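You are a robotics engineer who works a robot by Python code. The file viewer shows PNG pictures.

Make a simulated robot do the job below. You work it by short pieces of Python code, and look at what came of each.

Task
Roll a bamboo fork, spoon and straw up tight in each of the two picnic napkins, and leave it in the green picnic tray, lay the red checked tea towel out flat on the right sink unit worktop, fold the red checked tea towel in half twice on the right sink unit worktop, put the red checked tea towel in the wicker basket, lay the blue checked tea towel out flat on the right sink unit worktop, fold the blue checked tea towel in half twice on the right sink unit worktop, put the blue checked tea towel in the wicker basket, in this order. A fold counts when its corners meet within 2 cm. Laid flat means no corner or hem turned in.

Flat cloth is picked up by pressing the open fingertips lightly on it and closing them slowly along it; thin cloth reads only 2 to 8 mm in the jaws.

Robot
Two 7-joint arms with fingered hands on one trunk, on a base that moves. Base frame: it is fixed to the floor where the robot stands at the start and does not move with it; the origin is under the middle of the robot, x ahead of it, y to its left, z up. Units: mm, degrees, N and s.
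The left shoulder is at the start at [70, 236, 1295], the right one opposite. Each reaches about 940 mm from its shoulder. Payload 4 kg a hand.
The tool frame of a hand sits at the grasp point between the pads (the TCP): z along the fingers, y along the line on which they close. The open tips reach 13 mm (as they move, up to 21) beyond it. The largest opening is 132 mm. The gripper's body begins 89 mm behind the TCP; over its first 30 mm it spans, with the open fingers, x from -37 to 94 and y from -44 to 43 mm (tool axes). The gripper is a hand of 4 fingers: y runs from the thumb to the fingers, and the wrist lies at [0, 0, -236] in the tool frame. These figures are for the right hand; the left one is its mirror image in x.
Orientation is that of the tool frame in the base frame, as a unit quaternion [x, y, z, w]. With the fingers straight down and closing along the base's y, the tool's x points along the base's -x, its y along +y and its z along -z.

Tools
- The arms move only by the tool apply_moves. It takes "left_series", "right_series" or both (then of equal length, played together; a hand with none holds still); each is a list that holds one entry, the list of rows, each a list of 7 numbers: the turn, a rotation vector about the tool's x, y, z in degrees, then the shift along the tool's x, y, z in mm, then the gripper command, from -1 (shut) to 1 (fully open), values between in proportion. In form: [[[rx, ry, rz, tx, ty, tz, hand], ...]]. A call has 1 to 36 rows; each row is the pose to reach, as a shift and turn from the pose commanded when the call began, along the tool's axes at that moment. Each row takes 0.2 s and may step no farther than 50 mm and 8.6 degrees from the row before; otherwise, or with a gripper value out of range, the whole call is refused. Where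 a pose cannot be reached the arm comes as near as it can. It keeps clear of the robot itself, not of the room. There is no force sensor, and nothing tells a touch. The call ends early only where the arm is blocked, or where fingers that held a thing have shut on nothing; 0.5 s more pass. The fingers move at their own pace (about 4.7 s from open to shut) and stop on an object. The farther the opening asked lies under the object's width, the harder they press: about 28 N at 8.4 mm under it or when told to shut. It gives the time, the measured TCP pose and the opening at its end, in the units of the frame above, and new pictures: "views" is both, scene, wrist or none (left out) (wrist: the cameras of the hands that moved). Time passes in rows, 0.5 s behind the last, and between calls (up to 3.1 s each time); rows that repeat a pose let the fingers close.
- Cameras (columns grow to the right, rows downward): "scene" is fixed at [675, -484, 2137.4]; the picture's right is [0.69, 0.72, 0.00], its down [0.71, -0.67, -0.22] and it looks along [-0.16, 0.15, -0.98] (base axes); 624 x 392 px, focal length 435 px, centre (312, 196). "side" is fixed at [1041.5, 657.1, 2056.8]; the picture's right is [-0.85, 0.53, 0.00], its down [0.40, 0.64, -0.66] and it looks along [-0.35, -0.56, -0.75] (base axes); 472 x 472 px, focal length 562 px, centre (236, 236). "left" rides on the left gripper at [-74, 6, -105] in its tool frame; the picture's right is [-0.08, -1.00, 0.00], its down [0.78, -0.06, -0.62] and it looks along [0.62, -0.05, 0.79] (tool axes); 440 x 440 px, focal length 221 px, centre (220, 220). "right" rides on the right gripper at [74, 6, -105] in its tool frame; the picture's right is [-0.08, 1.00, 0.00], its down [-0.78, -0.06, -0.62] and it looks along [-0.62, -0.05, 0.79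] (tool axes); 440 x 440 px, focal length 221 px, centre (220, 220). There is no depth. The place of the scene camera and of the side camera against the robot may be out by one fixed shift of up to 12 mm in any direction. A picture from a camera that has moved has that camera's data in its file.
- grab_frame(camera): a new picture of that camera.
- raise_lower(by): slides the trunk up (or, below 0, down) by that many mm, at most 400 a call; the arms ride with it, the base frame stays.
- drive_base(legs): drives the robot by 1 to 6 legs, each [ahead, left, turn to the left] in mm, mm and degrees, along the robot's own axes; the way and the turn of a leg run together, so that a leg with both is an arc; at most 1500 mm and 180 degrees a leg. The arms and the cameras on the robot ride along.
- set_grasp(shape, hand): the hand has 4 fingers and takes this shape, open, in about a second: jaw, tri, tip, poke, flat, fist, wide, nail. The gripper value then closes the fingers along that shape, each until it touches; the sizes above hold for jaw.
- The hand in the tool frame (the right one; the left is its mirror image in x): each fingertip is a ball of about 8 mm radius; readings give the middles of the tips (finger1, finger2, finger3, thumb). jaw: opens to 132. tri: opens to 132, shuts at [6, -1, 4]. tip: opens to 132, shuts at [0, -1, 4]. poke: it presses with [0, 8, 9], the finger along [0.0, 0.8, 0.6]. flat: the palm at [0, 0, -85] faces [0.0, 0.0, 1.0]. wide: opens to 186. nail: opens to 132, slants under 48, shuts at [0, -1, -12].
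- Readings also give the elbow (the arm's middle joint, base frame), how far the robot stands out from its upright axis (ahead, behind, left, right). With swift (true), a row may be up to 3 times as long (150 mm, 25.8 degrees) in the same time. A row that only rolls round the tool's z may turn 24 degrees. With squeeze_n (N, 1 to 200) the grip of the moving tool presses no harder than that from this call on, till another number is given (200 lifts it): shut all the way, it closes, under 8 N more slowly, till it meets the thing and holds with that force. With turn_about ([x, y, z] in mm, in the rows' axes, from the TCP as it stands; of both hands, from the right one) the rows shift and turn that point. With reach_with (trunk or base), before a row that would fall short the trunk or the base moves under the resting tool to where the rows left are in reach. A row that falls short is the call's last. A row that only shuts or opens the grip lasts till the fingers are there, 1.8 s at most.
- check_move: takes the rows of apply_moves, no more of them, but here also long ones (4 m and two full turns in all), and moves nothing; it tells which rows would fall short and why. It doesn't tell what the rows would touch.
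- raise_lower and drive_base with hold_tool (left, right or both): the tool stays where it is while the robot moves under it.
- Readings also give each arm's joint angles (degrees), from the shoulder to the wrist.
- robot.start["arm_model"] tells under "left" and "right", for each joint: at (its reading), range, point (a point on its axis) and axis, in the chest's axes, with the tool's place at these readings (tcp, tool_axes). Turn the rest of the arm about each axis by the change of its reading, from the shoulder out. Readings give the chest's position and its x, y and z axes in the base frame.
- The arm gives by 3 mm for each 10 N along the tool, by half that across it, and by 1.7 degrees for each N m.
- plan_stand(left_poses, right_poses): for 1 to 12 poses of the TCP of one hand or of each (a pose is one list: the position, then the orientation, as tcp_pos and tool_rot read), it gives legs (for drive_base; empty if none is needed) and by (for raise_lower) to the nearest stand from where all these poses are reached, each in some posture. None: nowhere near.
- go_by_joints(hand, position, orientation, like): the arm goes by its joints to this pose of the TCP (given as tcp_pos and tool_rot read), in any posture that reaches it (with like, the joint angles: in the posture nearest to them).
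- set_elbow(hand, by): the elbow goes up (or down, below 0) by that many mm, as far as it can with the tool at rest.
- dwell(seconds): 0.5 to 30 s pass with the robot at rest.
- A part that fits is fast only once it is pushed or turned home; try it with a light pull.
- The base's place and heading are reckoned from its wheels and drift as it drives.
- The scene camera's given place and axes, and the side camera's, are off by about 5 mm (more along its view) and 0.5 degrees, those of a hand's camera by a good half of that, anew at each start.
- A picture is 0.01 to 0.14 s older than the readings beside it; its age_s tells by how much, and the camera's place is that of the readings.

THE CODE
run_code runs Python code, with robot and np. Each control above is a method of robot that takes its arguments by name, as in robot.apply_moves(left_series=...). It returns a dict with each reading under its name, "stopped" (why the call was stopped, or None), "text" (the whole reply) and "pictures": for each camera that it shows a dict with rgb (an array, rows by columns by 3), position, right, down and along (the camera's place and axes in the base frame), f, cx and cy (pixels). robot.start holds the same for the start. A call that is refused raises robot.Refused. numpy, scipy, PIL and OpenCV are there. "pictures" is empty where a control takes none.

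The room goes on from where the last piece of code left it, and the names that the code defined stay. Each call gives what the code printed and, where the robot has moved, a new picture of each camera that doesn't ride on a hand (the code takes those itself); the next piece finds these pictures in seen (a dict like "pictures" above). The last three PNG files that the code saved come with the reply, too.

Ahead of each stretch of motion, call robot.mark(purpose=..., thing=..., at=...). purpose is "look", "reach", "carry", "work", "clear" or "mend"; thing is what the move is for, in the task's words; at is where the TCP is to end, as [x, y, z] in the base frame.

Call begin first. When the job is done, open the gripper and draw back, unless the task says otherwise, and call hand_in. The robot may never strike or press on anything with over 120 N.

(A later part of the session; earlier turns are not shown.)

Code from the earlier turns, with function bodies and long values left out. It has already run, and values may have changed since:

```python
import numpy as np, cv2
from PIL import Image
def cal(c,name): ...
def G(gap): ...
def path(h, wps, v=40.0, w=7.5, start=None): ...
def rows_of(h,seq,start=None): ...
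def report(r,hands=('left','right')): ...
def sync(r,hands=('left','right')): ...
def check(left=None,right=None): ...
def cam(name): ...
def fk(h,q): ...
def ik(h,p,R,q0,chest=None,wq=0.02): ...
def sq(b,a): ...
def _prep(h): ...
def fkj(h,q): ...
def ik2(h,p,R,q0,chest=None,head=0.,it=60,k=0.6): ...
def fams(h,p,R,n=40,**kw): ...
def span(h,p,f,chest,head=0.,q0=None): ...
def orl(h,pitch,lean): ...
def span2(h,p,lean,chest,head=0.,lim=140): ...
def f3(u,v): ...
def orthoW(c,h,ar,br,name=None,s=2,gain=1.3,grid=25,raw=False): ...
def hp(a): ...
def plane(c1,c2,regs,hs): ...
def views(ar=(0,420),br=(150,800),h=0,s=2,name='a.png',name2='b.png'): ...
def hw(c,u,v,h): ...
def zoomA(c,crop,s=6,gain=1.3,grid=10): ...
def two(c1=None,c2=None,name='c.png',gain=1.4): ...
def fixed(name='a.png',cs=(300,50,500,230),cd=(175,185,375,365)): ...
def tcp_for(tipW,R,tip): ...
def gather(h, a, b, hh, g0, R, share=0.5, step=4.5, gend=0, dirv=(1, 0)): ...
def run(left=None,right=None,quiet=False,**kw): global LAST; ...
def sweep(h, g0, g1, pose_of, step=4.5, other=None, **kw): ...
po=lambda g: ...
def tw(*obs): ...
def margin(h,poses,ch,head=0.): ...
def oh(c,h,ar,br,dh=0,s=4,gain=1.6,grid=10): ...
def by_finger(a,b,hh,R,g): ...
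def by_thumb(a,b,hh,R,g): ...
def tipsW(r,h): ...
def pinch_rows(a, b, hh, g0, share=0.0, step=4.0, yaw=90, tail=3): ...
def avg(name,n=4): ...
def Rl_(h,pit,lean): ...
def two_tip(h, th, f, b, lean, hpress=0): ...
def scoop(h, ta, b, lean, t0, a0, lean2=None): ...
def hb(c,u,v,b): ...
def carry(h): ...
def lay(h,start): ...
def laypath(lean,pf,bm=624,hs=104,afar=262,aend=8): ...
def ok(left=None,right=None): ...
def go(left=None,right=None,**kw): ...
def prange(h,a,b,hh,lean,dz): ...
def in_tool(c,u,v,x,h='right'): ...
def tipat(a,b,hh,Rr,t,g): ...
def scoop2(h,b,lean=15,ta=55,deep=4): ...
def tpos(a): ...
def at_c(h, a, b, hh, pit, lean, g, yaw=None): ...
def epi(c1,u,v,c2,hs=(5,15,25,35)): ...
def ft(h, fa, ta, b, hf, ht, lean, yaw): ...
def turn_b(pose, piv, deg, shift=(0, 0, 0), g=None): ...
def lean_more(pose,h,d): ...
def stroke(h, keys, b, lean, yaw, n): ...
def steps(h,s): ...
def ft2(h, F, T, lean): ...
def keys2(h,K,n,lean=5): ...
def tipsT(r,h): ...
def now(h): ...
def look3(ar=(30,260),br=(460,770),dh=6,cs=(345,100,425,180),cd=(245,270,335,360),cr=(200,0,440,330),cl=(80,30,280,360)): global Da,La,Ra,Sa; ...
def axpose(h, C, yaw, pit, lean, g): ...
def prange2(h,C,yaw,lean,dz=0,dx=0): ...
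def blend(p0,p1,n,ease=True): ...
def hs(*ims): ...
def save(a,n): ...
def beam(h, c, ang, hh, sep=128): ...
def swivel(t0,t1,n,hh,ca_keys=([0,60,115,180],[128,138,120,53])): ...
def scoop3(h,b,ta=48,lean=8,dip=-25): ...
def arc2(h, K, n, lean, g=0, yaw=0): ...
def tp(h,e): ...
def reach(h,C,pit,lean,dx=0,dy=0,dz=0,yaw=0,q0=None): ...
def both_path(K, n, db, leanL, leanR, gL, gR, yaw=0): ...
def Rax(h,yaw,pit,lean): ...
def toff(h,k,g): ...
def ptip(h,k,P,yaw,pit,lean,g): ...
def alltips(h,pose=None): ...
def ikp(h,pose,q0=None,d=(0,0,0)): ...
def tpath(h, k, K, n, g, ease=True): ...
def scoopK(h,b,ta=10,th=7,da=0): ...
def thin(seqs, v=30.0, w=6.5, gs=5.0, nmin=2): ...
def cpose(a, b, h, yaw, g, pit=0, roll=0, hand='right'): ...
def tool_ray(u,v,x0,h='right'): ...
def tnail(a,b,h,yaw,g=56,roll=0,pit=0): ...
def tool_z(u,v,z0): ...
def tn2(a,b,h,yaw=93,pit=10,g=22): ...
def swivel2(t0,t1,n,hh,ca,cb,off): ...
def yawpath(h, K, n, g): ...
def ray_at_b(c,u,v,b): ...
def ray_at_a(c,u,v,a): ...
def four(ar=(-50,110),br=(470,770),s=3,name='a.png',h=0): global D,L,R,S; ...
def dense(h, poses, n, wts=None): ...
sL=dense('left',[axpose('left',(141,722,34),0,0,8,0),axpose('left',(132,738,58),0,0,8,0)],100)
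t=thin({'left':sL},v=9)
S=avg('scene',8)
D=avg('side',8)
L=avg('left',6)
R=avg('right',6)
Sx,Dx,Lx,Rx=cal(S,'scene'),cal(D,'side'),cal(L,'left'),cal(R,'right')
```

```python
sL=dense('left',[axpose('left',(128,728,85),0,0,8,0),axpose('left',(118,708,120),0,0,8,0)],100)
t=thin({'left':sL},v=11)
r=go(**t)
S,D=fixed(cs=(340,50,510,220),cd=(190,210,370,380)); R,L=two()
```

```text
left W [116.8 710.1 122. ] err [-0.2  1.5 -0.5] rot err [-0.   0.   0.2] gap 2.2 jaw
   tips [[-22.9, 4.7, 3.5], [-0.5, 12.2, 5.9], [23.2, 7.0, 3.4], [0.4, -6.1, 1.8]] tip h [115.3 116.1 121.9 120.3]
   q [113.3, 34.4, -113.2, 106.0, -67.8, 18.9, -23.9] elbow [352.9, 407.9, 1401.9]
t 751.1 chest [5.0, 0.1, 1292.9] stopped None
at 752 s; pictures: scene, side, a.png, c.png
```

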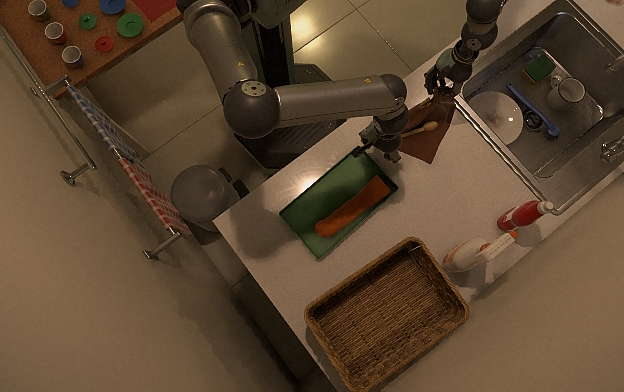

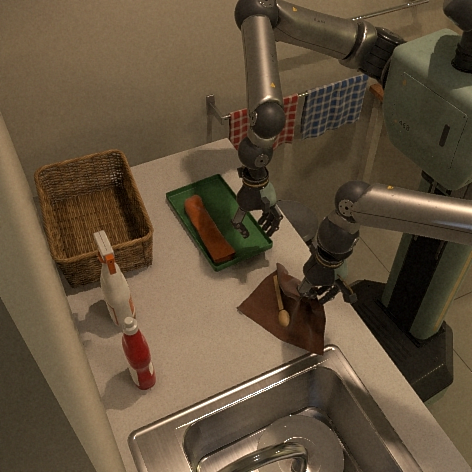

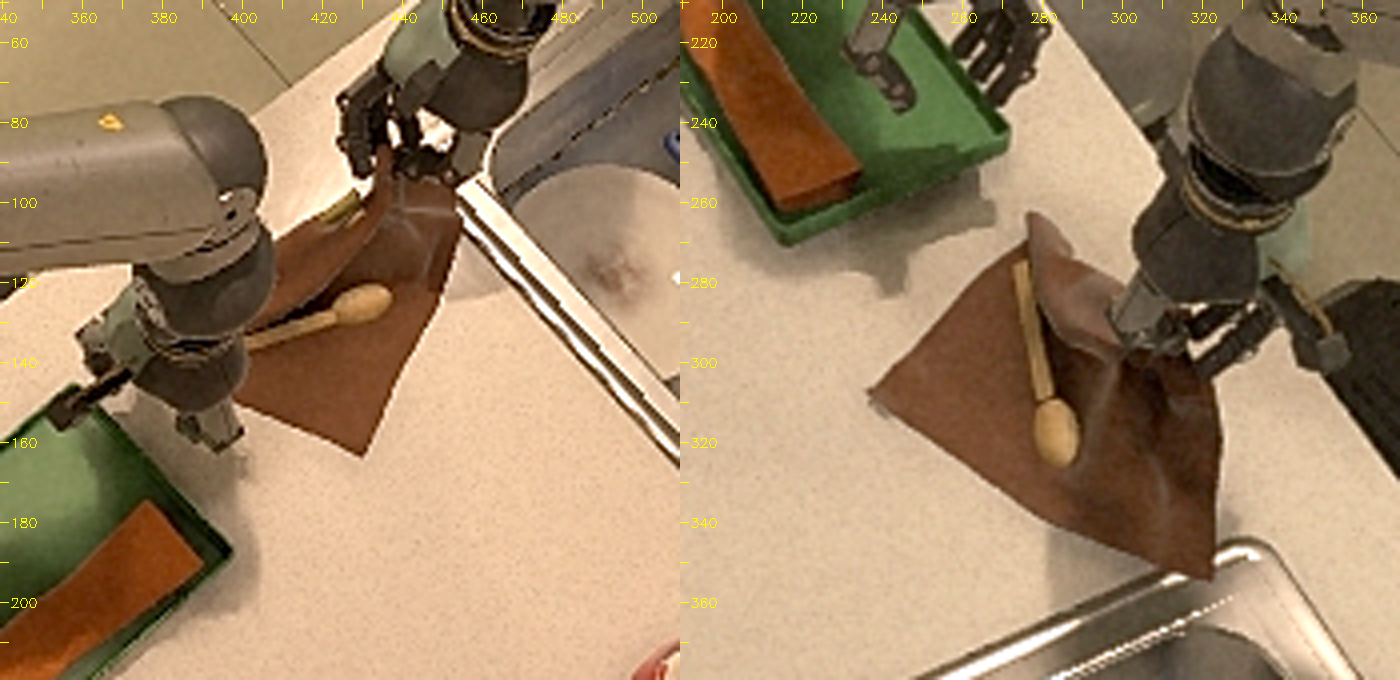

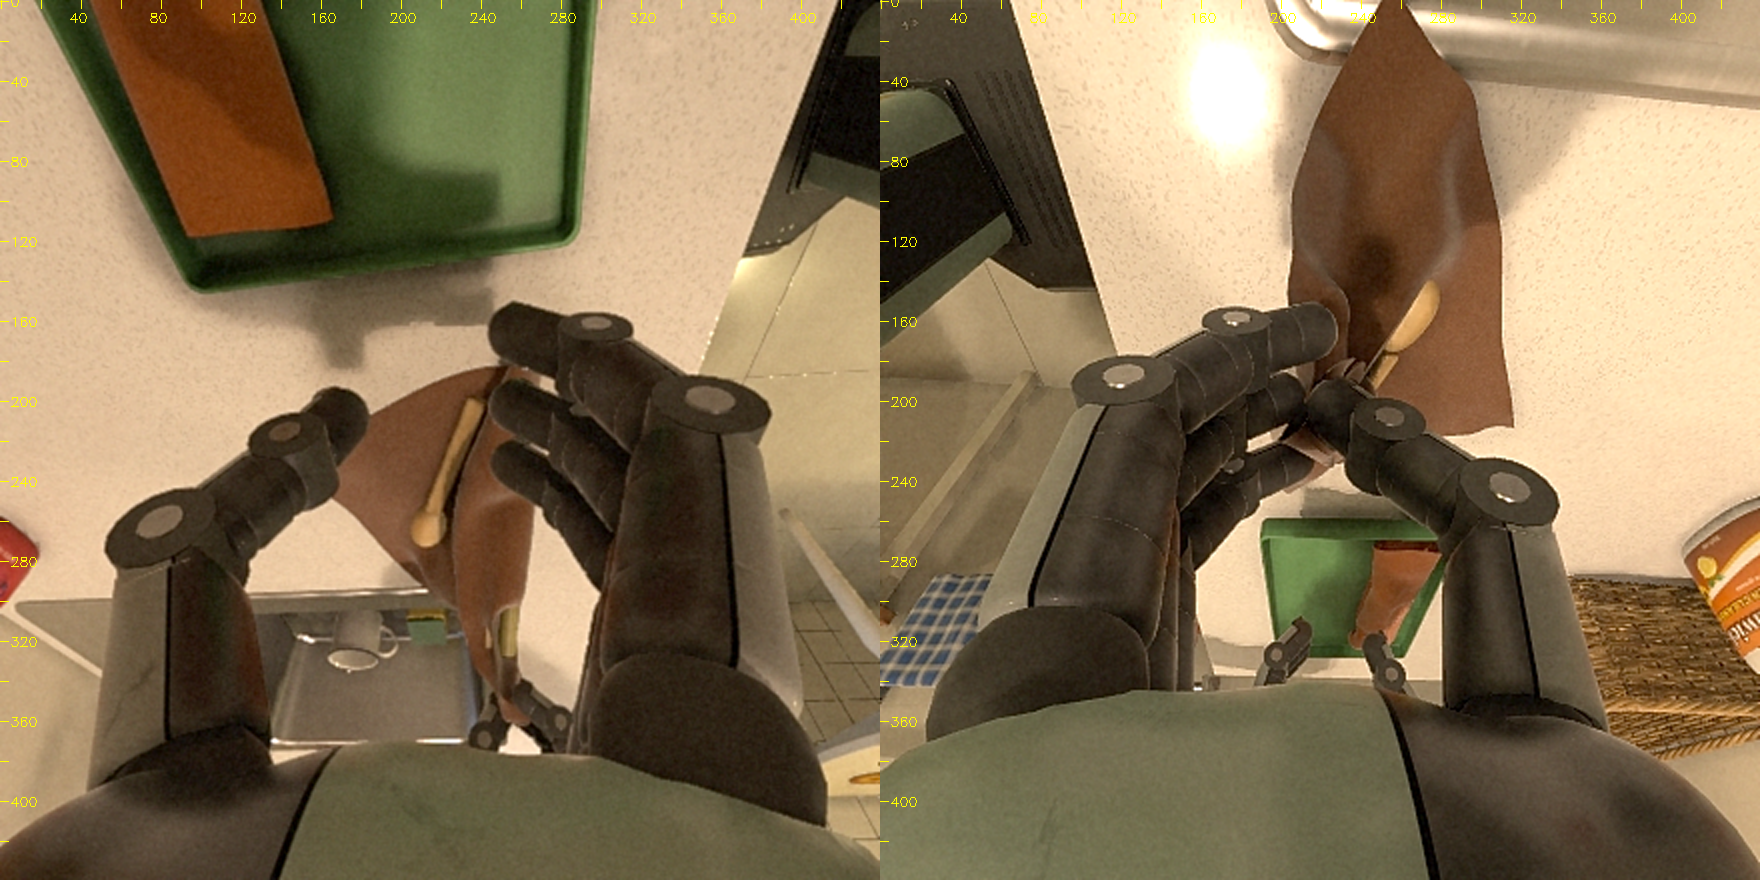

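```python
S=avg('scene',8); D=avg('side',8); L=avg('left',6); R=avg('right',6)
Image.fromarray(np.hstack([zoomA(S,(395,80,460,140),13,1.6),zoomA(D,(270,255,330,333),10,1.7)])).save('a.png')
Image.fromarray(np.hstack([zoomA(R,(200,175,290,275),10,2.0),zoomA(R,(210,270,290,370),10,2.0)])).save('b.png')
Sx,Dx,Lx,Rx=cal(S,'scene'),cal(D,'side'),cal(L,'left'),cal(R,'right')
print(tw((Sx,428.5,98.5),(Rx,253,328)),tw((Sx,419.5,104.5),(Rx,253,305)))
```

```text
(array([121., 680., 109.]), [0.2, 0.2]) (array([118., 656.,  92.]), [2.1, 2.1])
at 752 s; pictures: a.png, b.png
```

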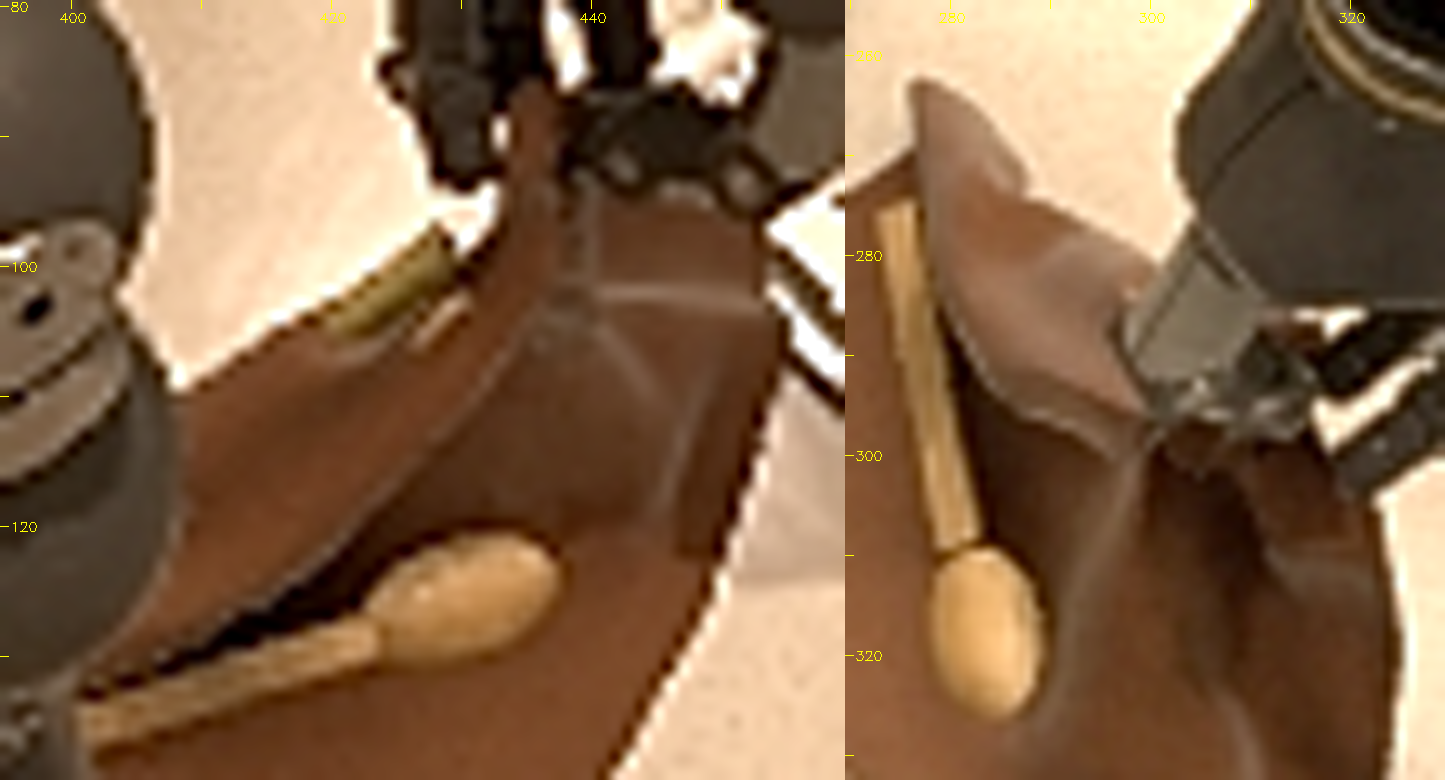

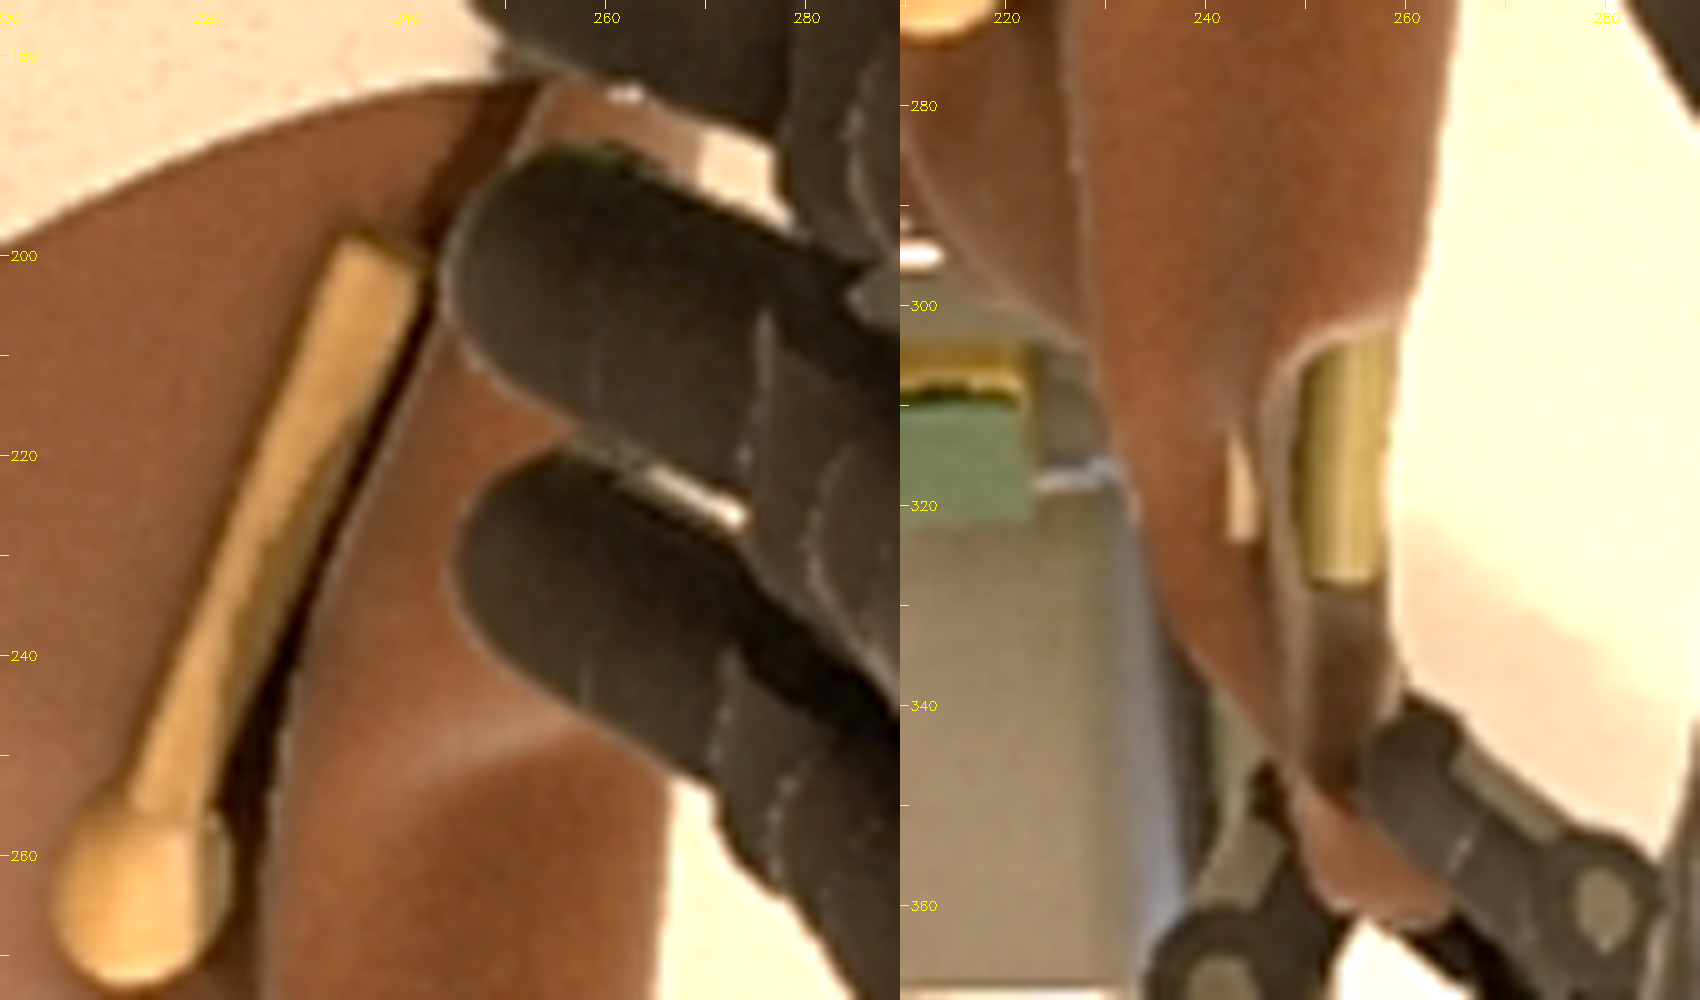

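```python
four(ar=(40,290),br=(500,820),s=2.6)
```

```text
at 752 s; pictures: a.png
```

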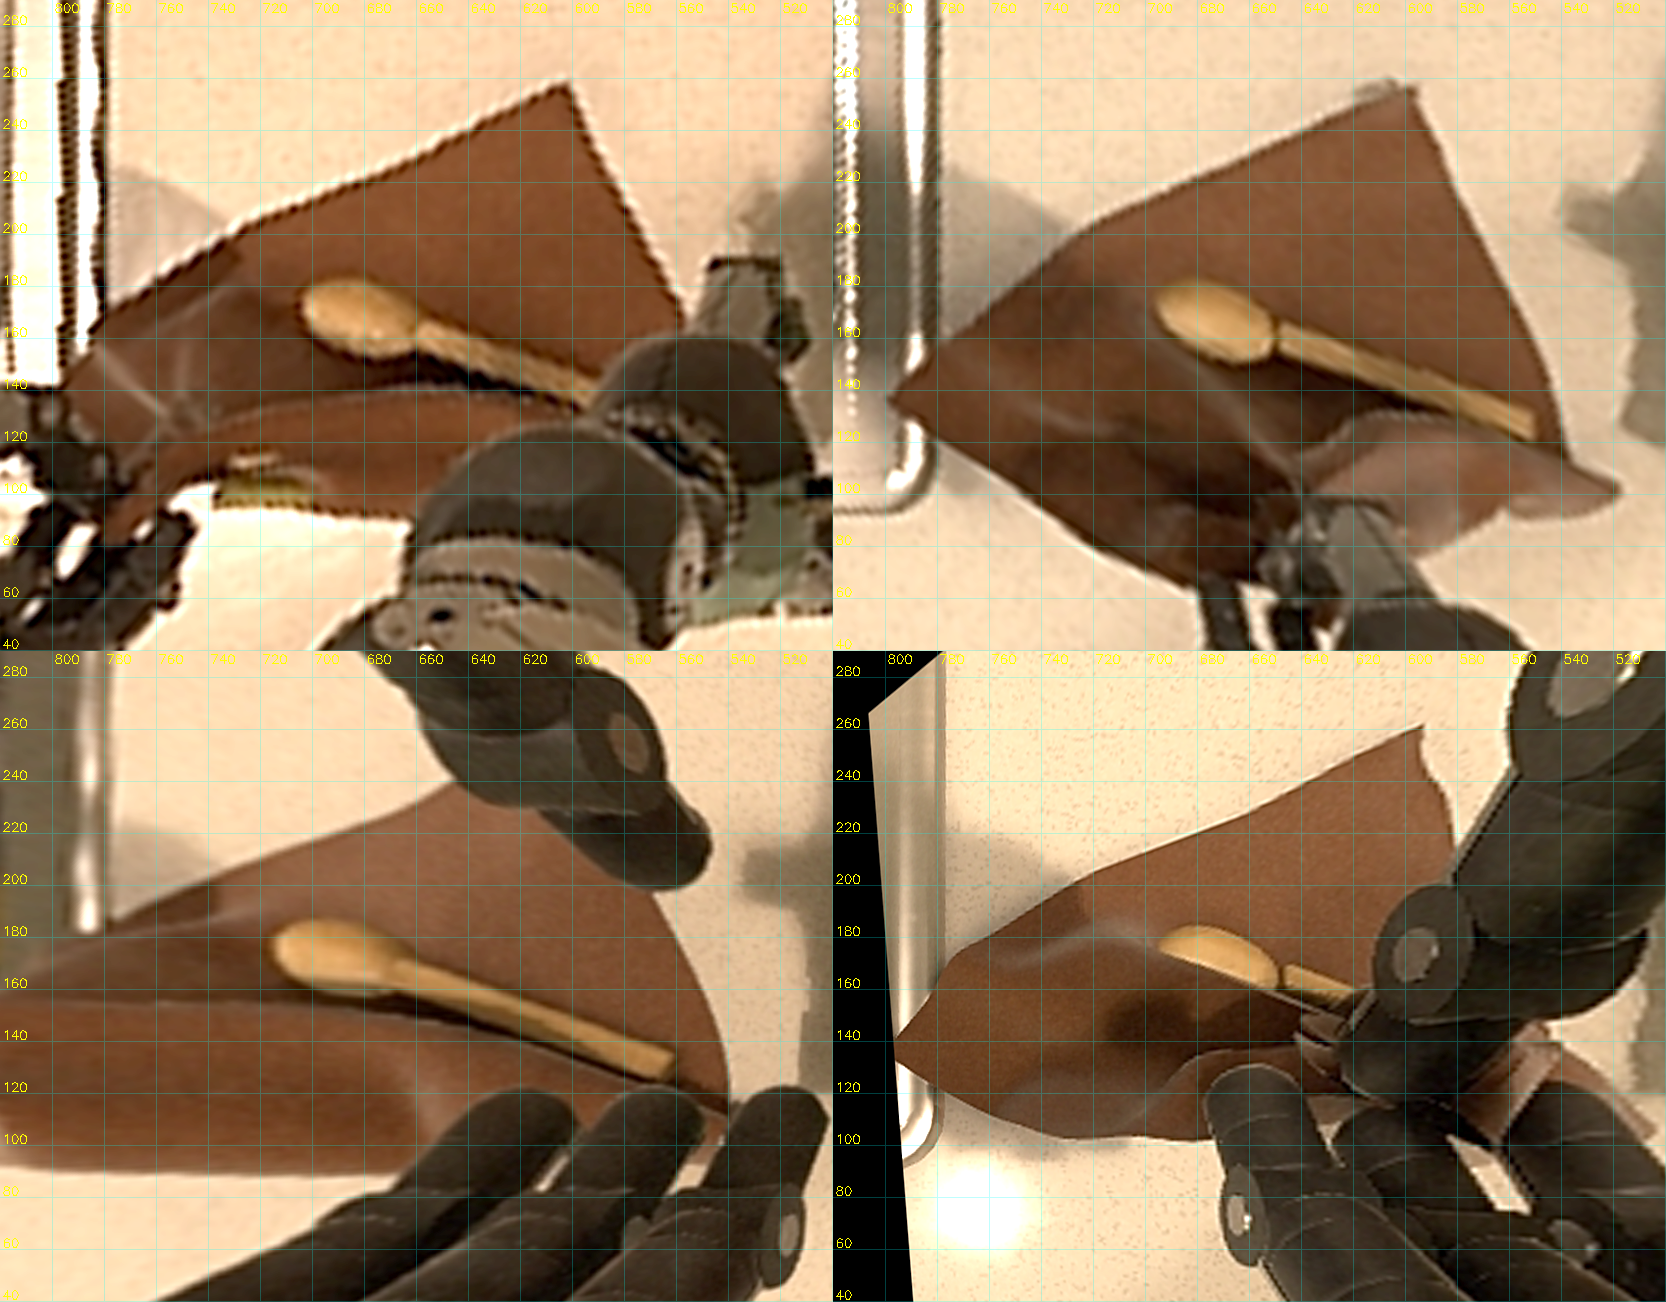

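```python
sL=dense('left',[axpose('left',(155,690,146),0,0,8,0),axpose('left',(195,668,178),0,0,8,0)],100)
t=thin({'left':sL},v=14)
r=go(**t)
S,D=fixed(cs=(340,50,510,220),cd=(190,210,370,380)); R,L=two()
Image.fromarray(zoomA(avg('right',4),(140,170,290,370),5,2.0)).save('b.png')
```

```text
left W [194.3 670.  181. ] err [0.3 1.4 0.5] rot err [ 0.1 -0.   0.2] gap 2.2 jaw
   tips [[-22.9, 4.7, 3.5], [-0.5, 12.2, 5.9], [23.2, 7.0, 3.4], [0.4, -6.1, 1.8]] tip h [174.4 175.1 180.8 179.3]
   q [115.8, 20.5, -112.4, 83.8, -72.2, 29.4, -31.5] elbow [377.1, 330.0, 1428.9]
t 753.9 chest [5.5, -0.1, 1292.9] stopped None
at 755 s; pictures: scene, side, a.png, c.png, b.png
```

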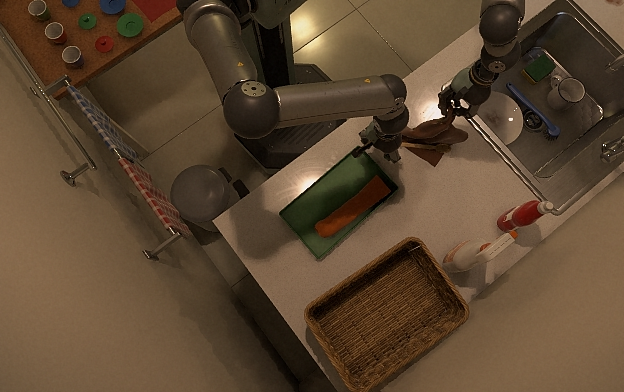

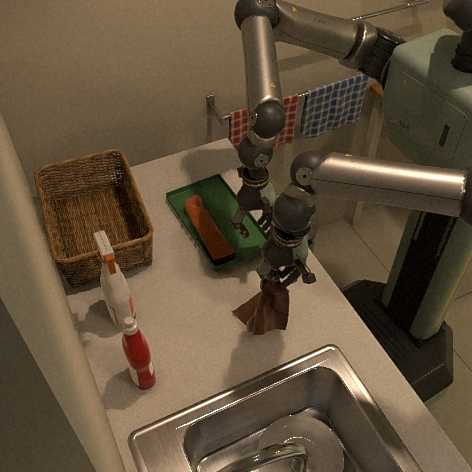

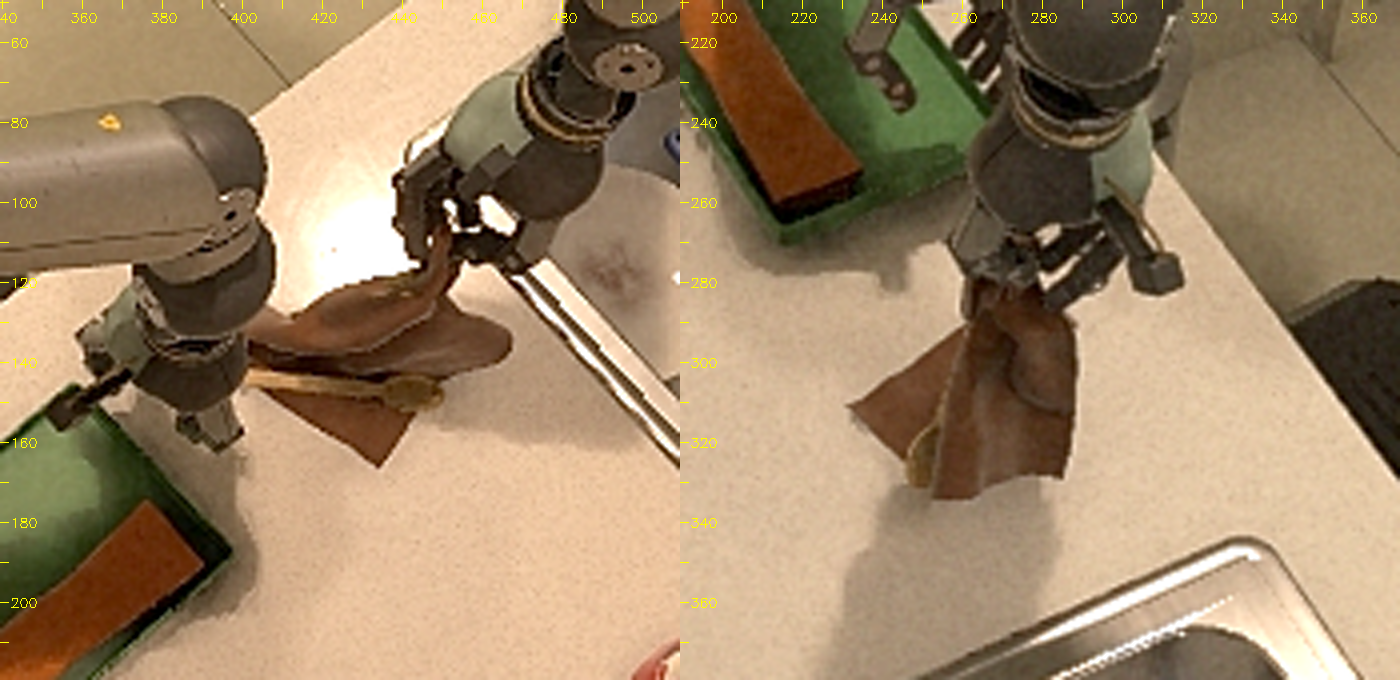

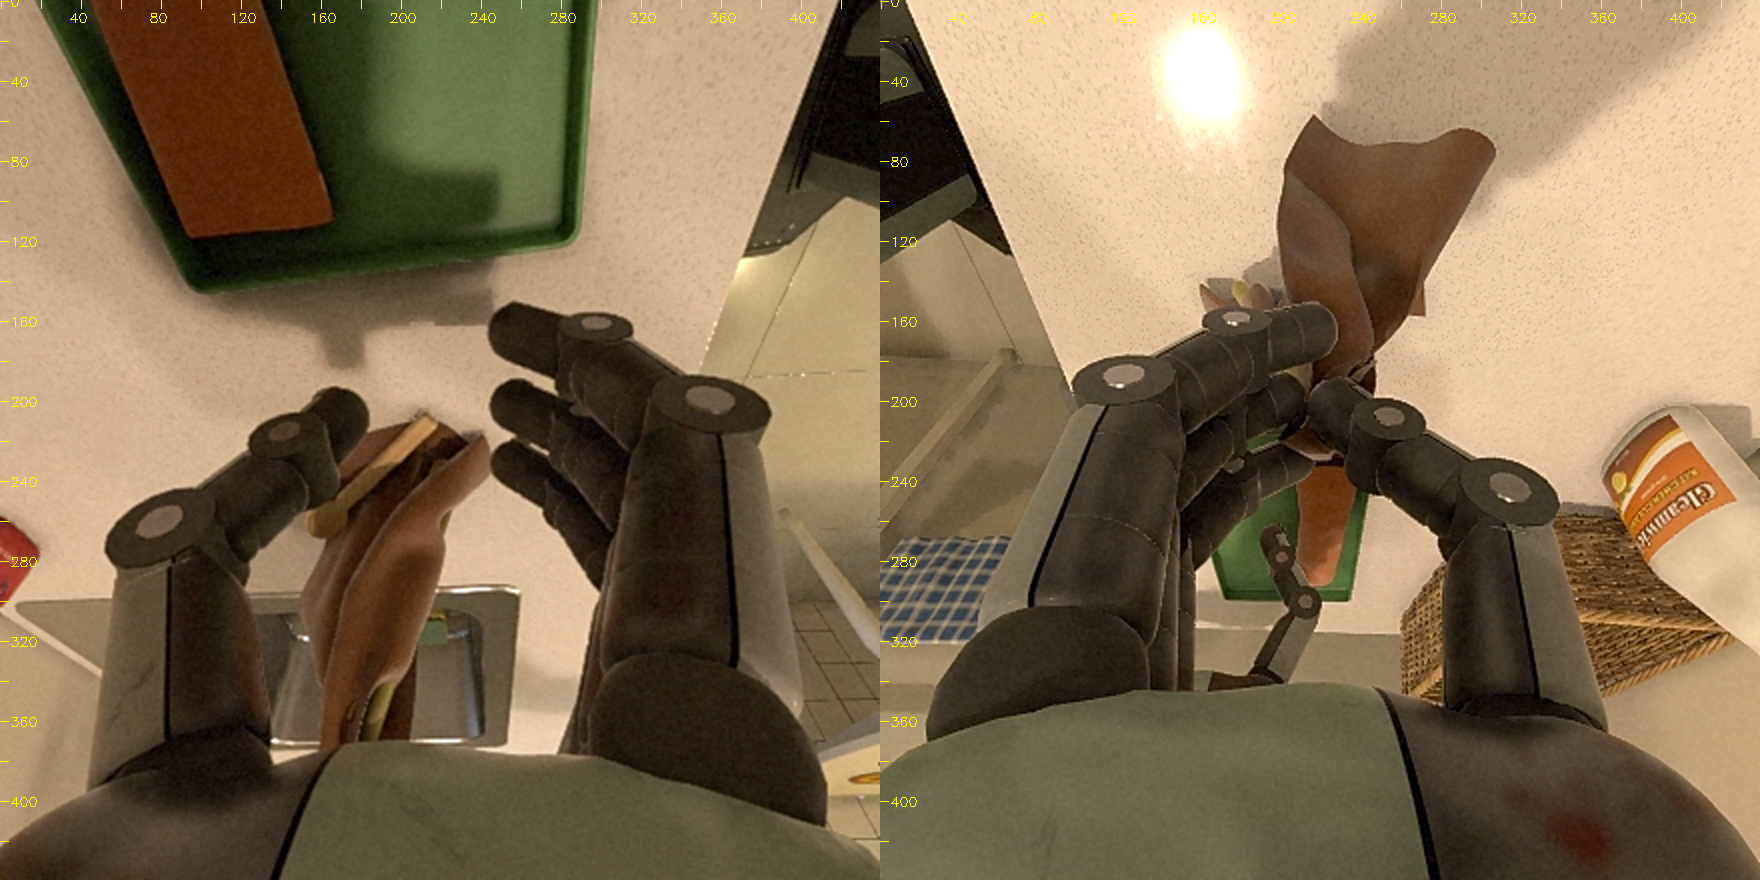

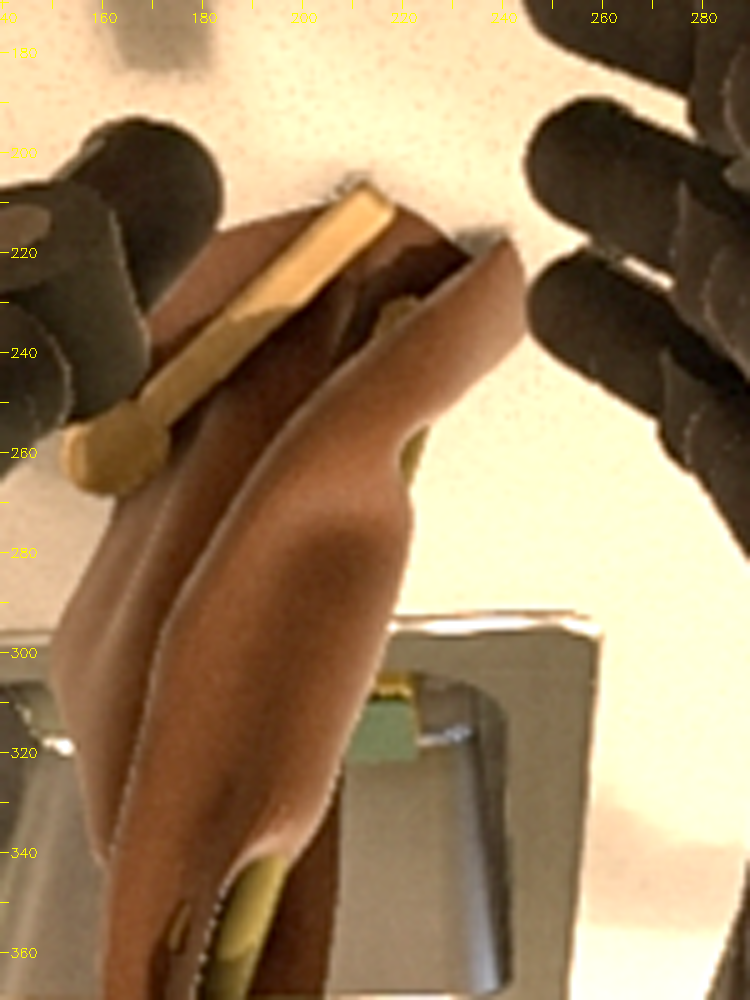

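```python
S=avg('scene',8); D=avg('side',8); L=avg('left',8); R=avg('right',8)
Image.fromarray(np.hstack([zoomA(S,(395,100,475,170),12,1.7),zoomA(L,(150,125,220,195),12,1.4)])).save('a.png')
Sx,Dx,Lx,Rx=cal(S,'scene'),cal(D,'side'),cal(L,'left'),cal(R,'right')
print('straw low',tw((Lx,179,141),(Rx,223,256)),'straw top',tw((Sx,441,121),(Rx,184,372)),'exit',tw((Sx,432,123),(Rx,192,341)))
print('corner',tw((Lx,160,142),(Rx,241,217)))
```

```text
straw low (array([152., 633.,  33.]), [2.2, 2.2]) straw top (array([195., 638., 162.]), [3.4, 3.4]) exit (array([185., 625., 140.]), [0.5, 0.5])
corner (array([121., 607., -12.]), [5.1, 5.1])
at 755 s; pictures: a.png
```

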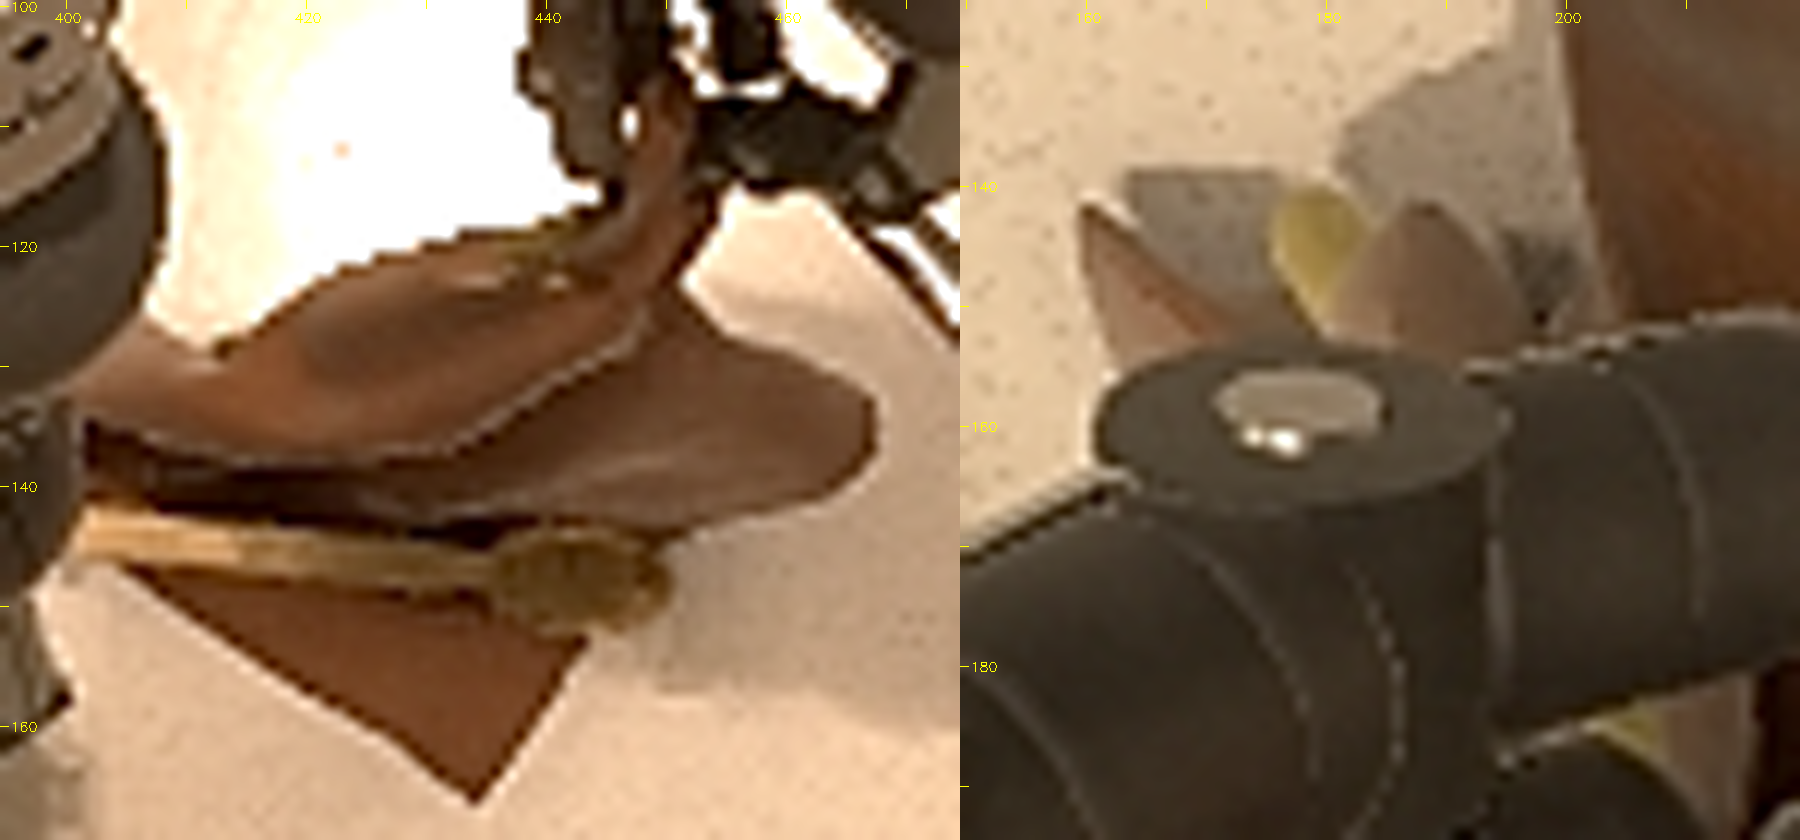

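```python
sL=dense('left',[axpose('left',(190,672,190),65,0,8,0)],100)
t=thin({'left':sL},v=14,w=7)
r=go(**t)
S,D=fixed(cs=(340,50,510,220),cd=(190,210,370,380)); R,L=two()
Image.fromarray(zoomA(avg('right',4),(120,170,290,380),5,2.0)).save('b.png')
```

```text
left W [189.4 672.4 192.6] err [0.4 1.  0.1] rot err [-0.1 -0.   0.2] gap 2.4 jaw
   tips [[-22.9, 4.7, 3.5], [-0.5, 12.2, 5.9], [23.2, 7.0, 3.4], [0.4, -6.1, 1.8]] tip h [186.  186.7 192.5 190.9]
   q [119.6, 21.8, -112.6, 92.9, -71.0, 21.4, 40.5] elbow [366.0, 337.9, 1446.9]
t 757.0 chest [5.5, 0.0, 1292.4] stopped None
at 757 s; pictures: scene, side, a.png, c.png, b.png
```

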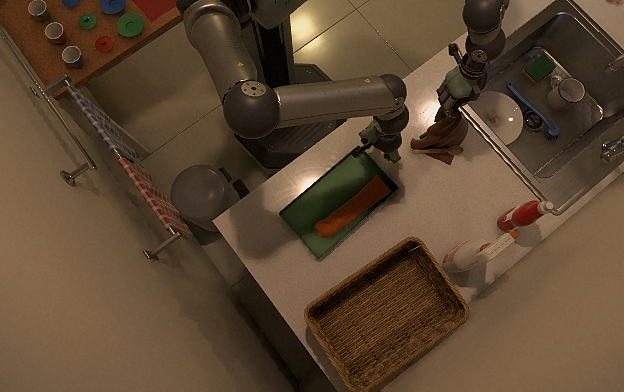

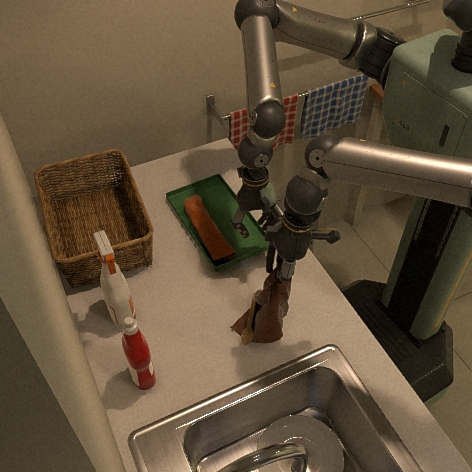

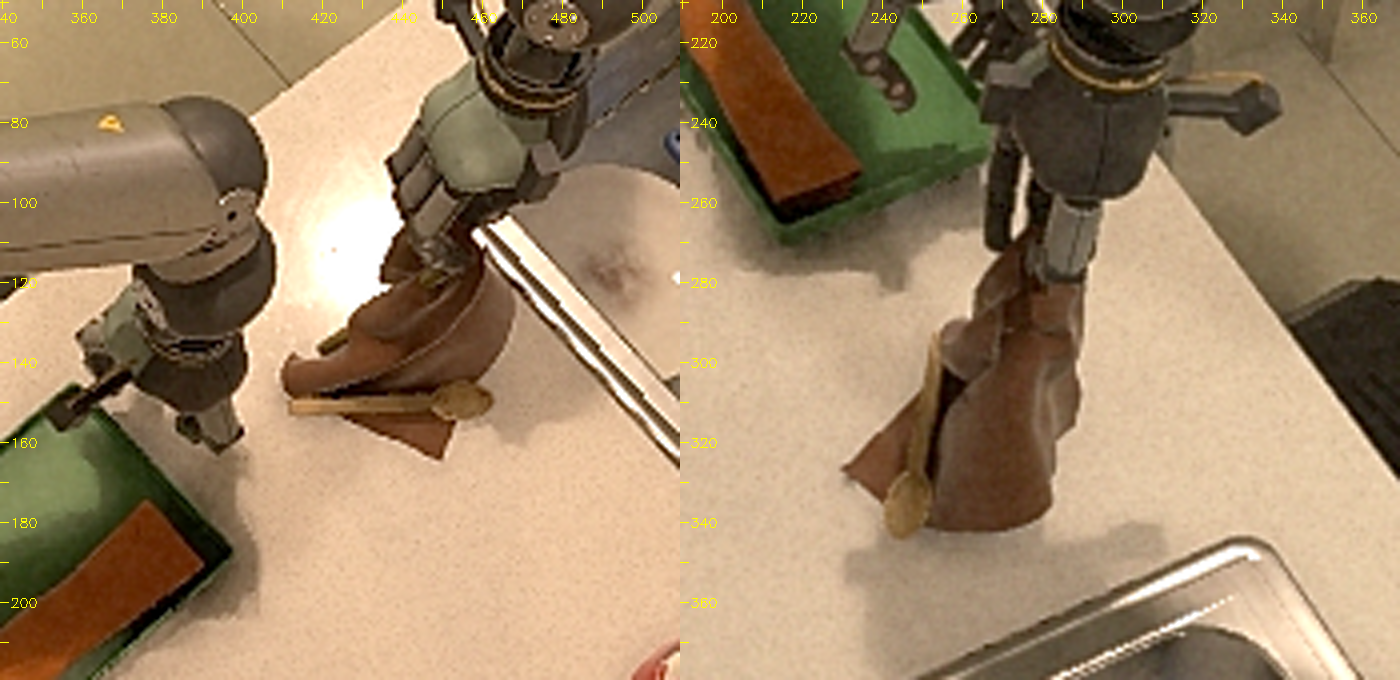

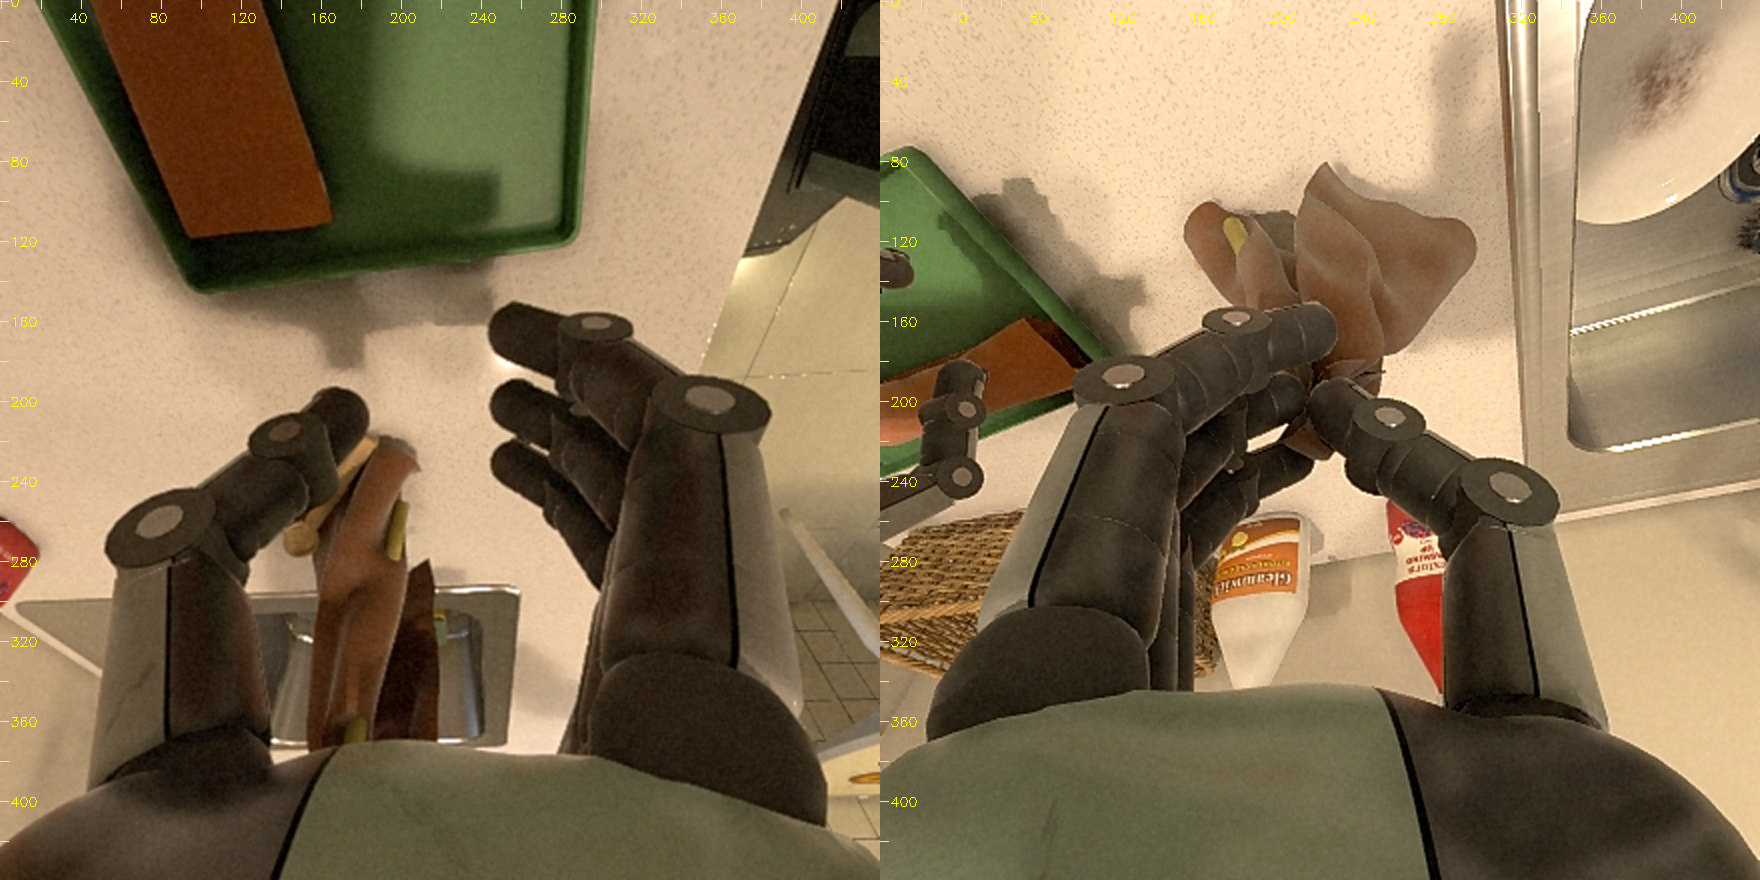

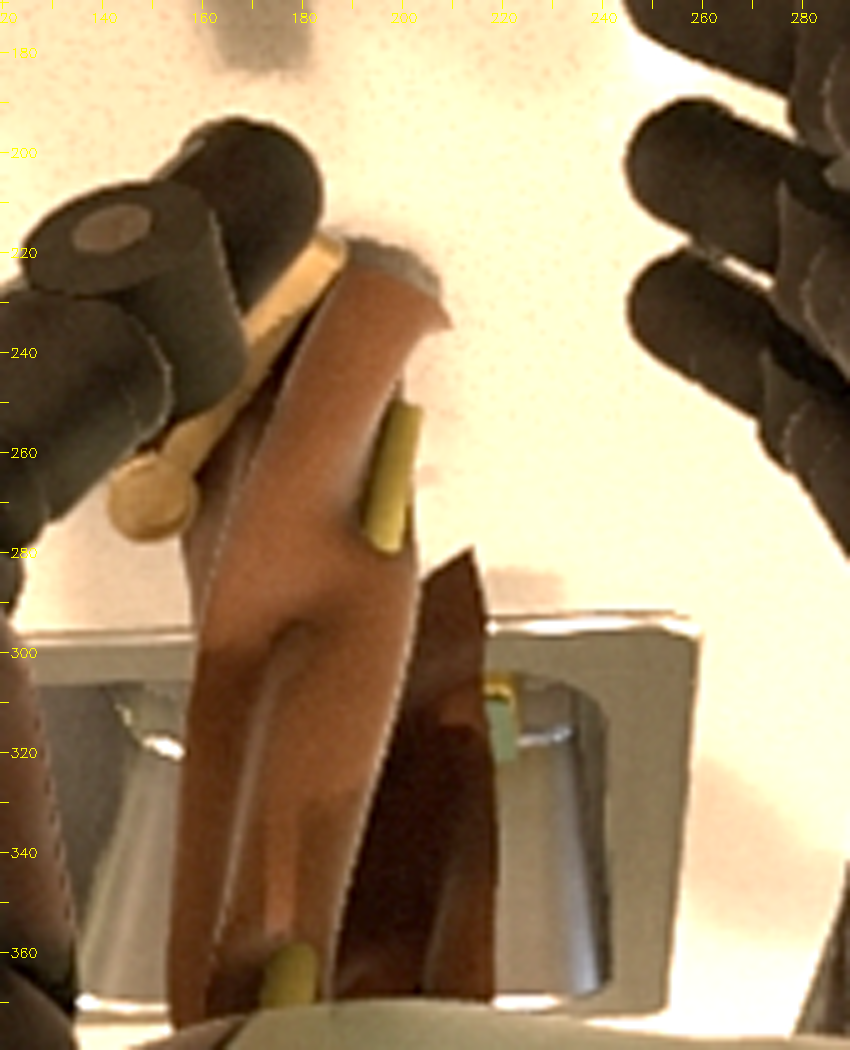

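```python
S=avg('scene',8); D=avg('side',8); L=avg('left',8); R=avg('right',8)
Image.fromarray(np.hstack([zoomA(S,(405,105,475,170),12,1.7),zoomA(L,(145,90,215,155),12,1.4)])).save('a.png')
Sx,Dx,Lx,Rx=cal(S,'scene'),cal(D,'side'),cal(L,'left'),cal(R,'right')
print('low',tw((Lx,175,109.5),(Rx,201,251),(Sx,419.5,137)),tw((Rx,201,251),(Sx,419.5,137)),tw((Lx,175,109.5),(Rx,201,251)))
print('entry',tw((Lx,181,127),(Rx,196,279),(Sx,426,133)),tw((Rx,196,279),(Sx,426,133)))
print('exit',tw((Rx,178,360),(Sx,445,120)))
print('cloth corner',tw((Rx,210,235),(Sx,413,137),(Lx,165,100)),tw((Rx,188,222),(Sx,412,148),(Lx,152,118)))
print('spoon',hw(Sx,412,151,3),hw(Sx,463,149,8))
```

```text
low (array([179., 622.,  29.]), [3.7, 3.7, 1.9]) (array([181., 617.,  36.]), [0.2, 0.2]) (array([179., 623.,  30.]), [3.5, 3.5])
entry (array([186., 631.,  65.]), [2.9, 3.1, 3.1]) (array([187., 625.,  72.]), [1.0, 1.0])
exit (array([202., 653., 149.]), [0.7, 0.7])
cloth corner (array([167., 612.,  13.]), [2.3, 1.4, 1.1]) (array([188., 587.,  11.]), [7.1, 2.2, 8.9])
spoon [195.8 585.3   3. ] [284.  705.2   8. ]
at 757 s; pictures: a.png
```

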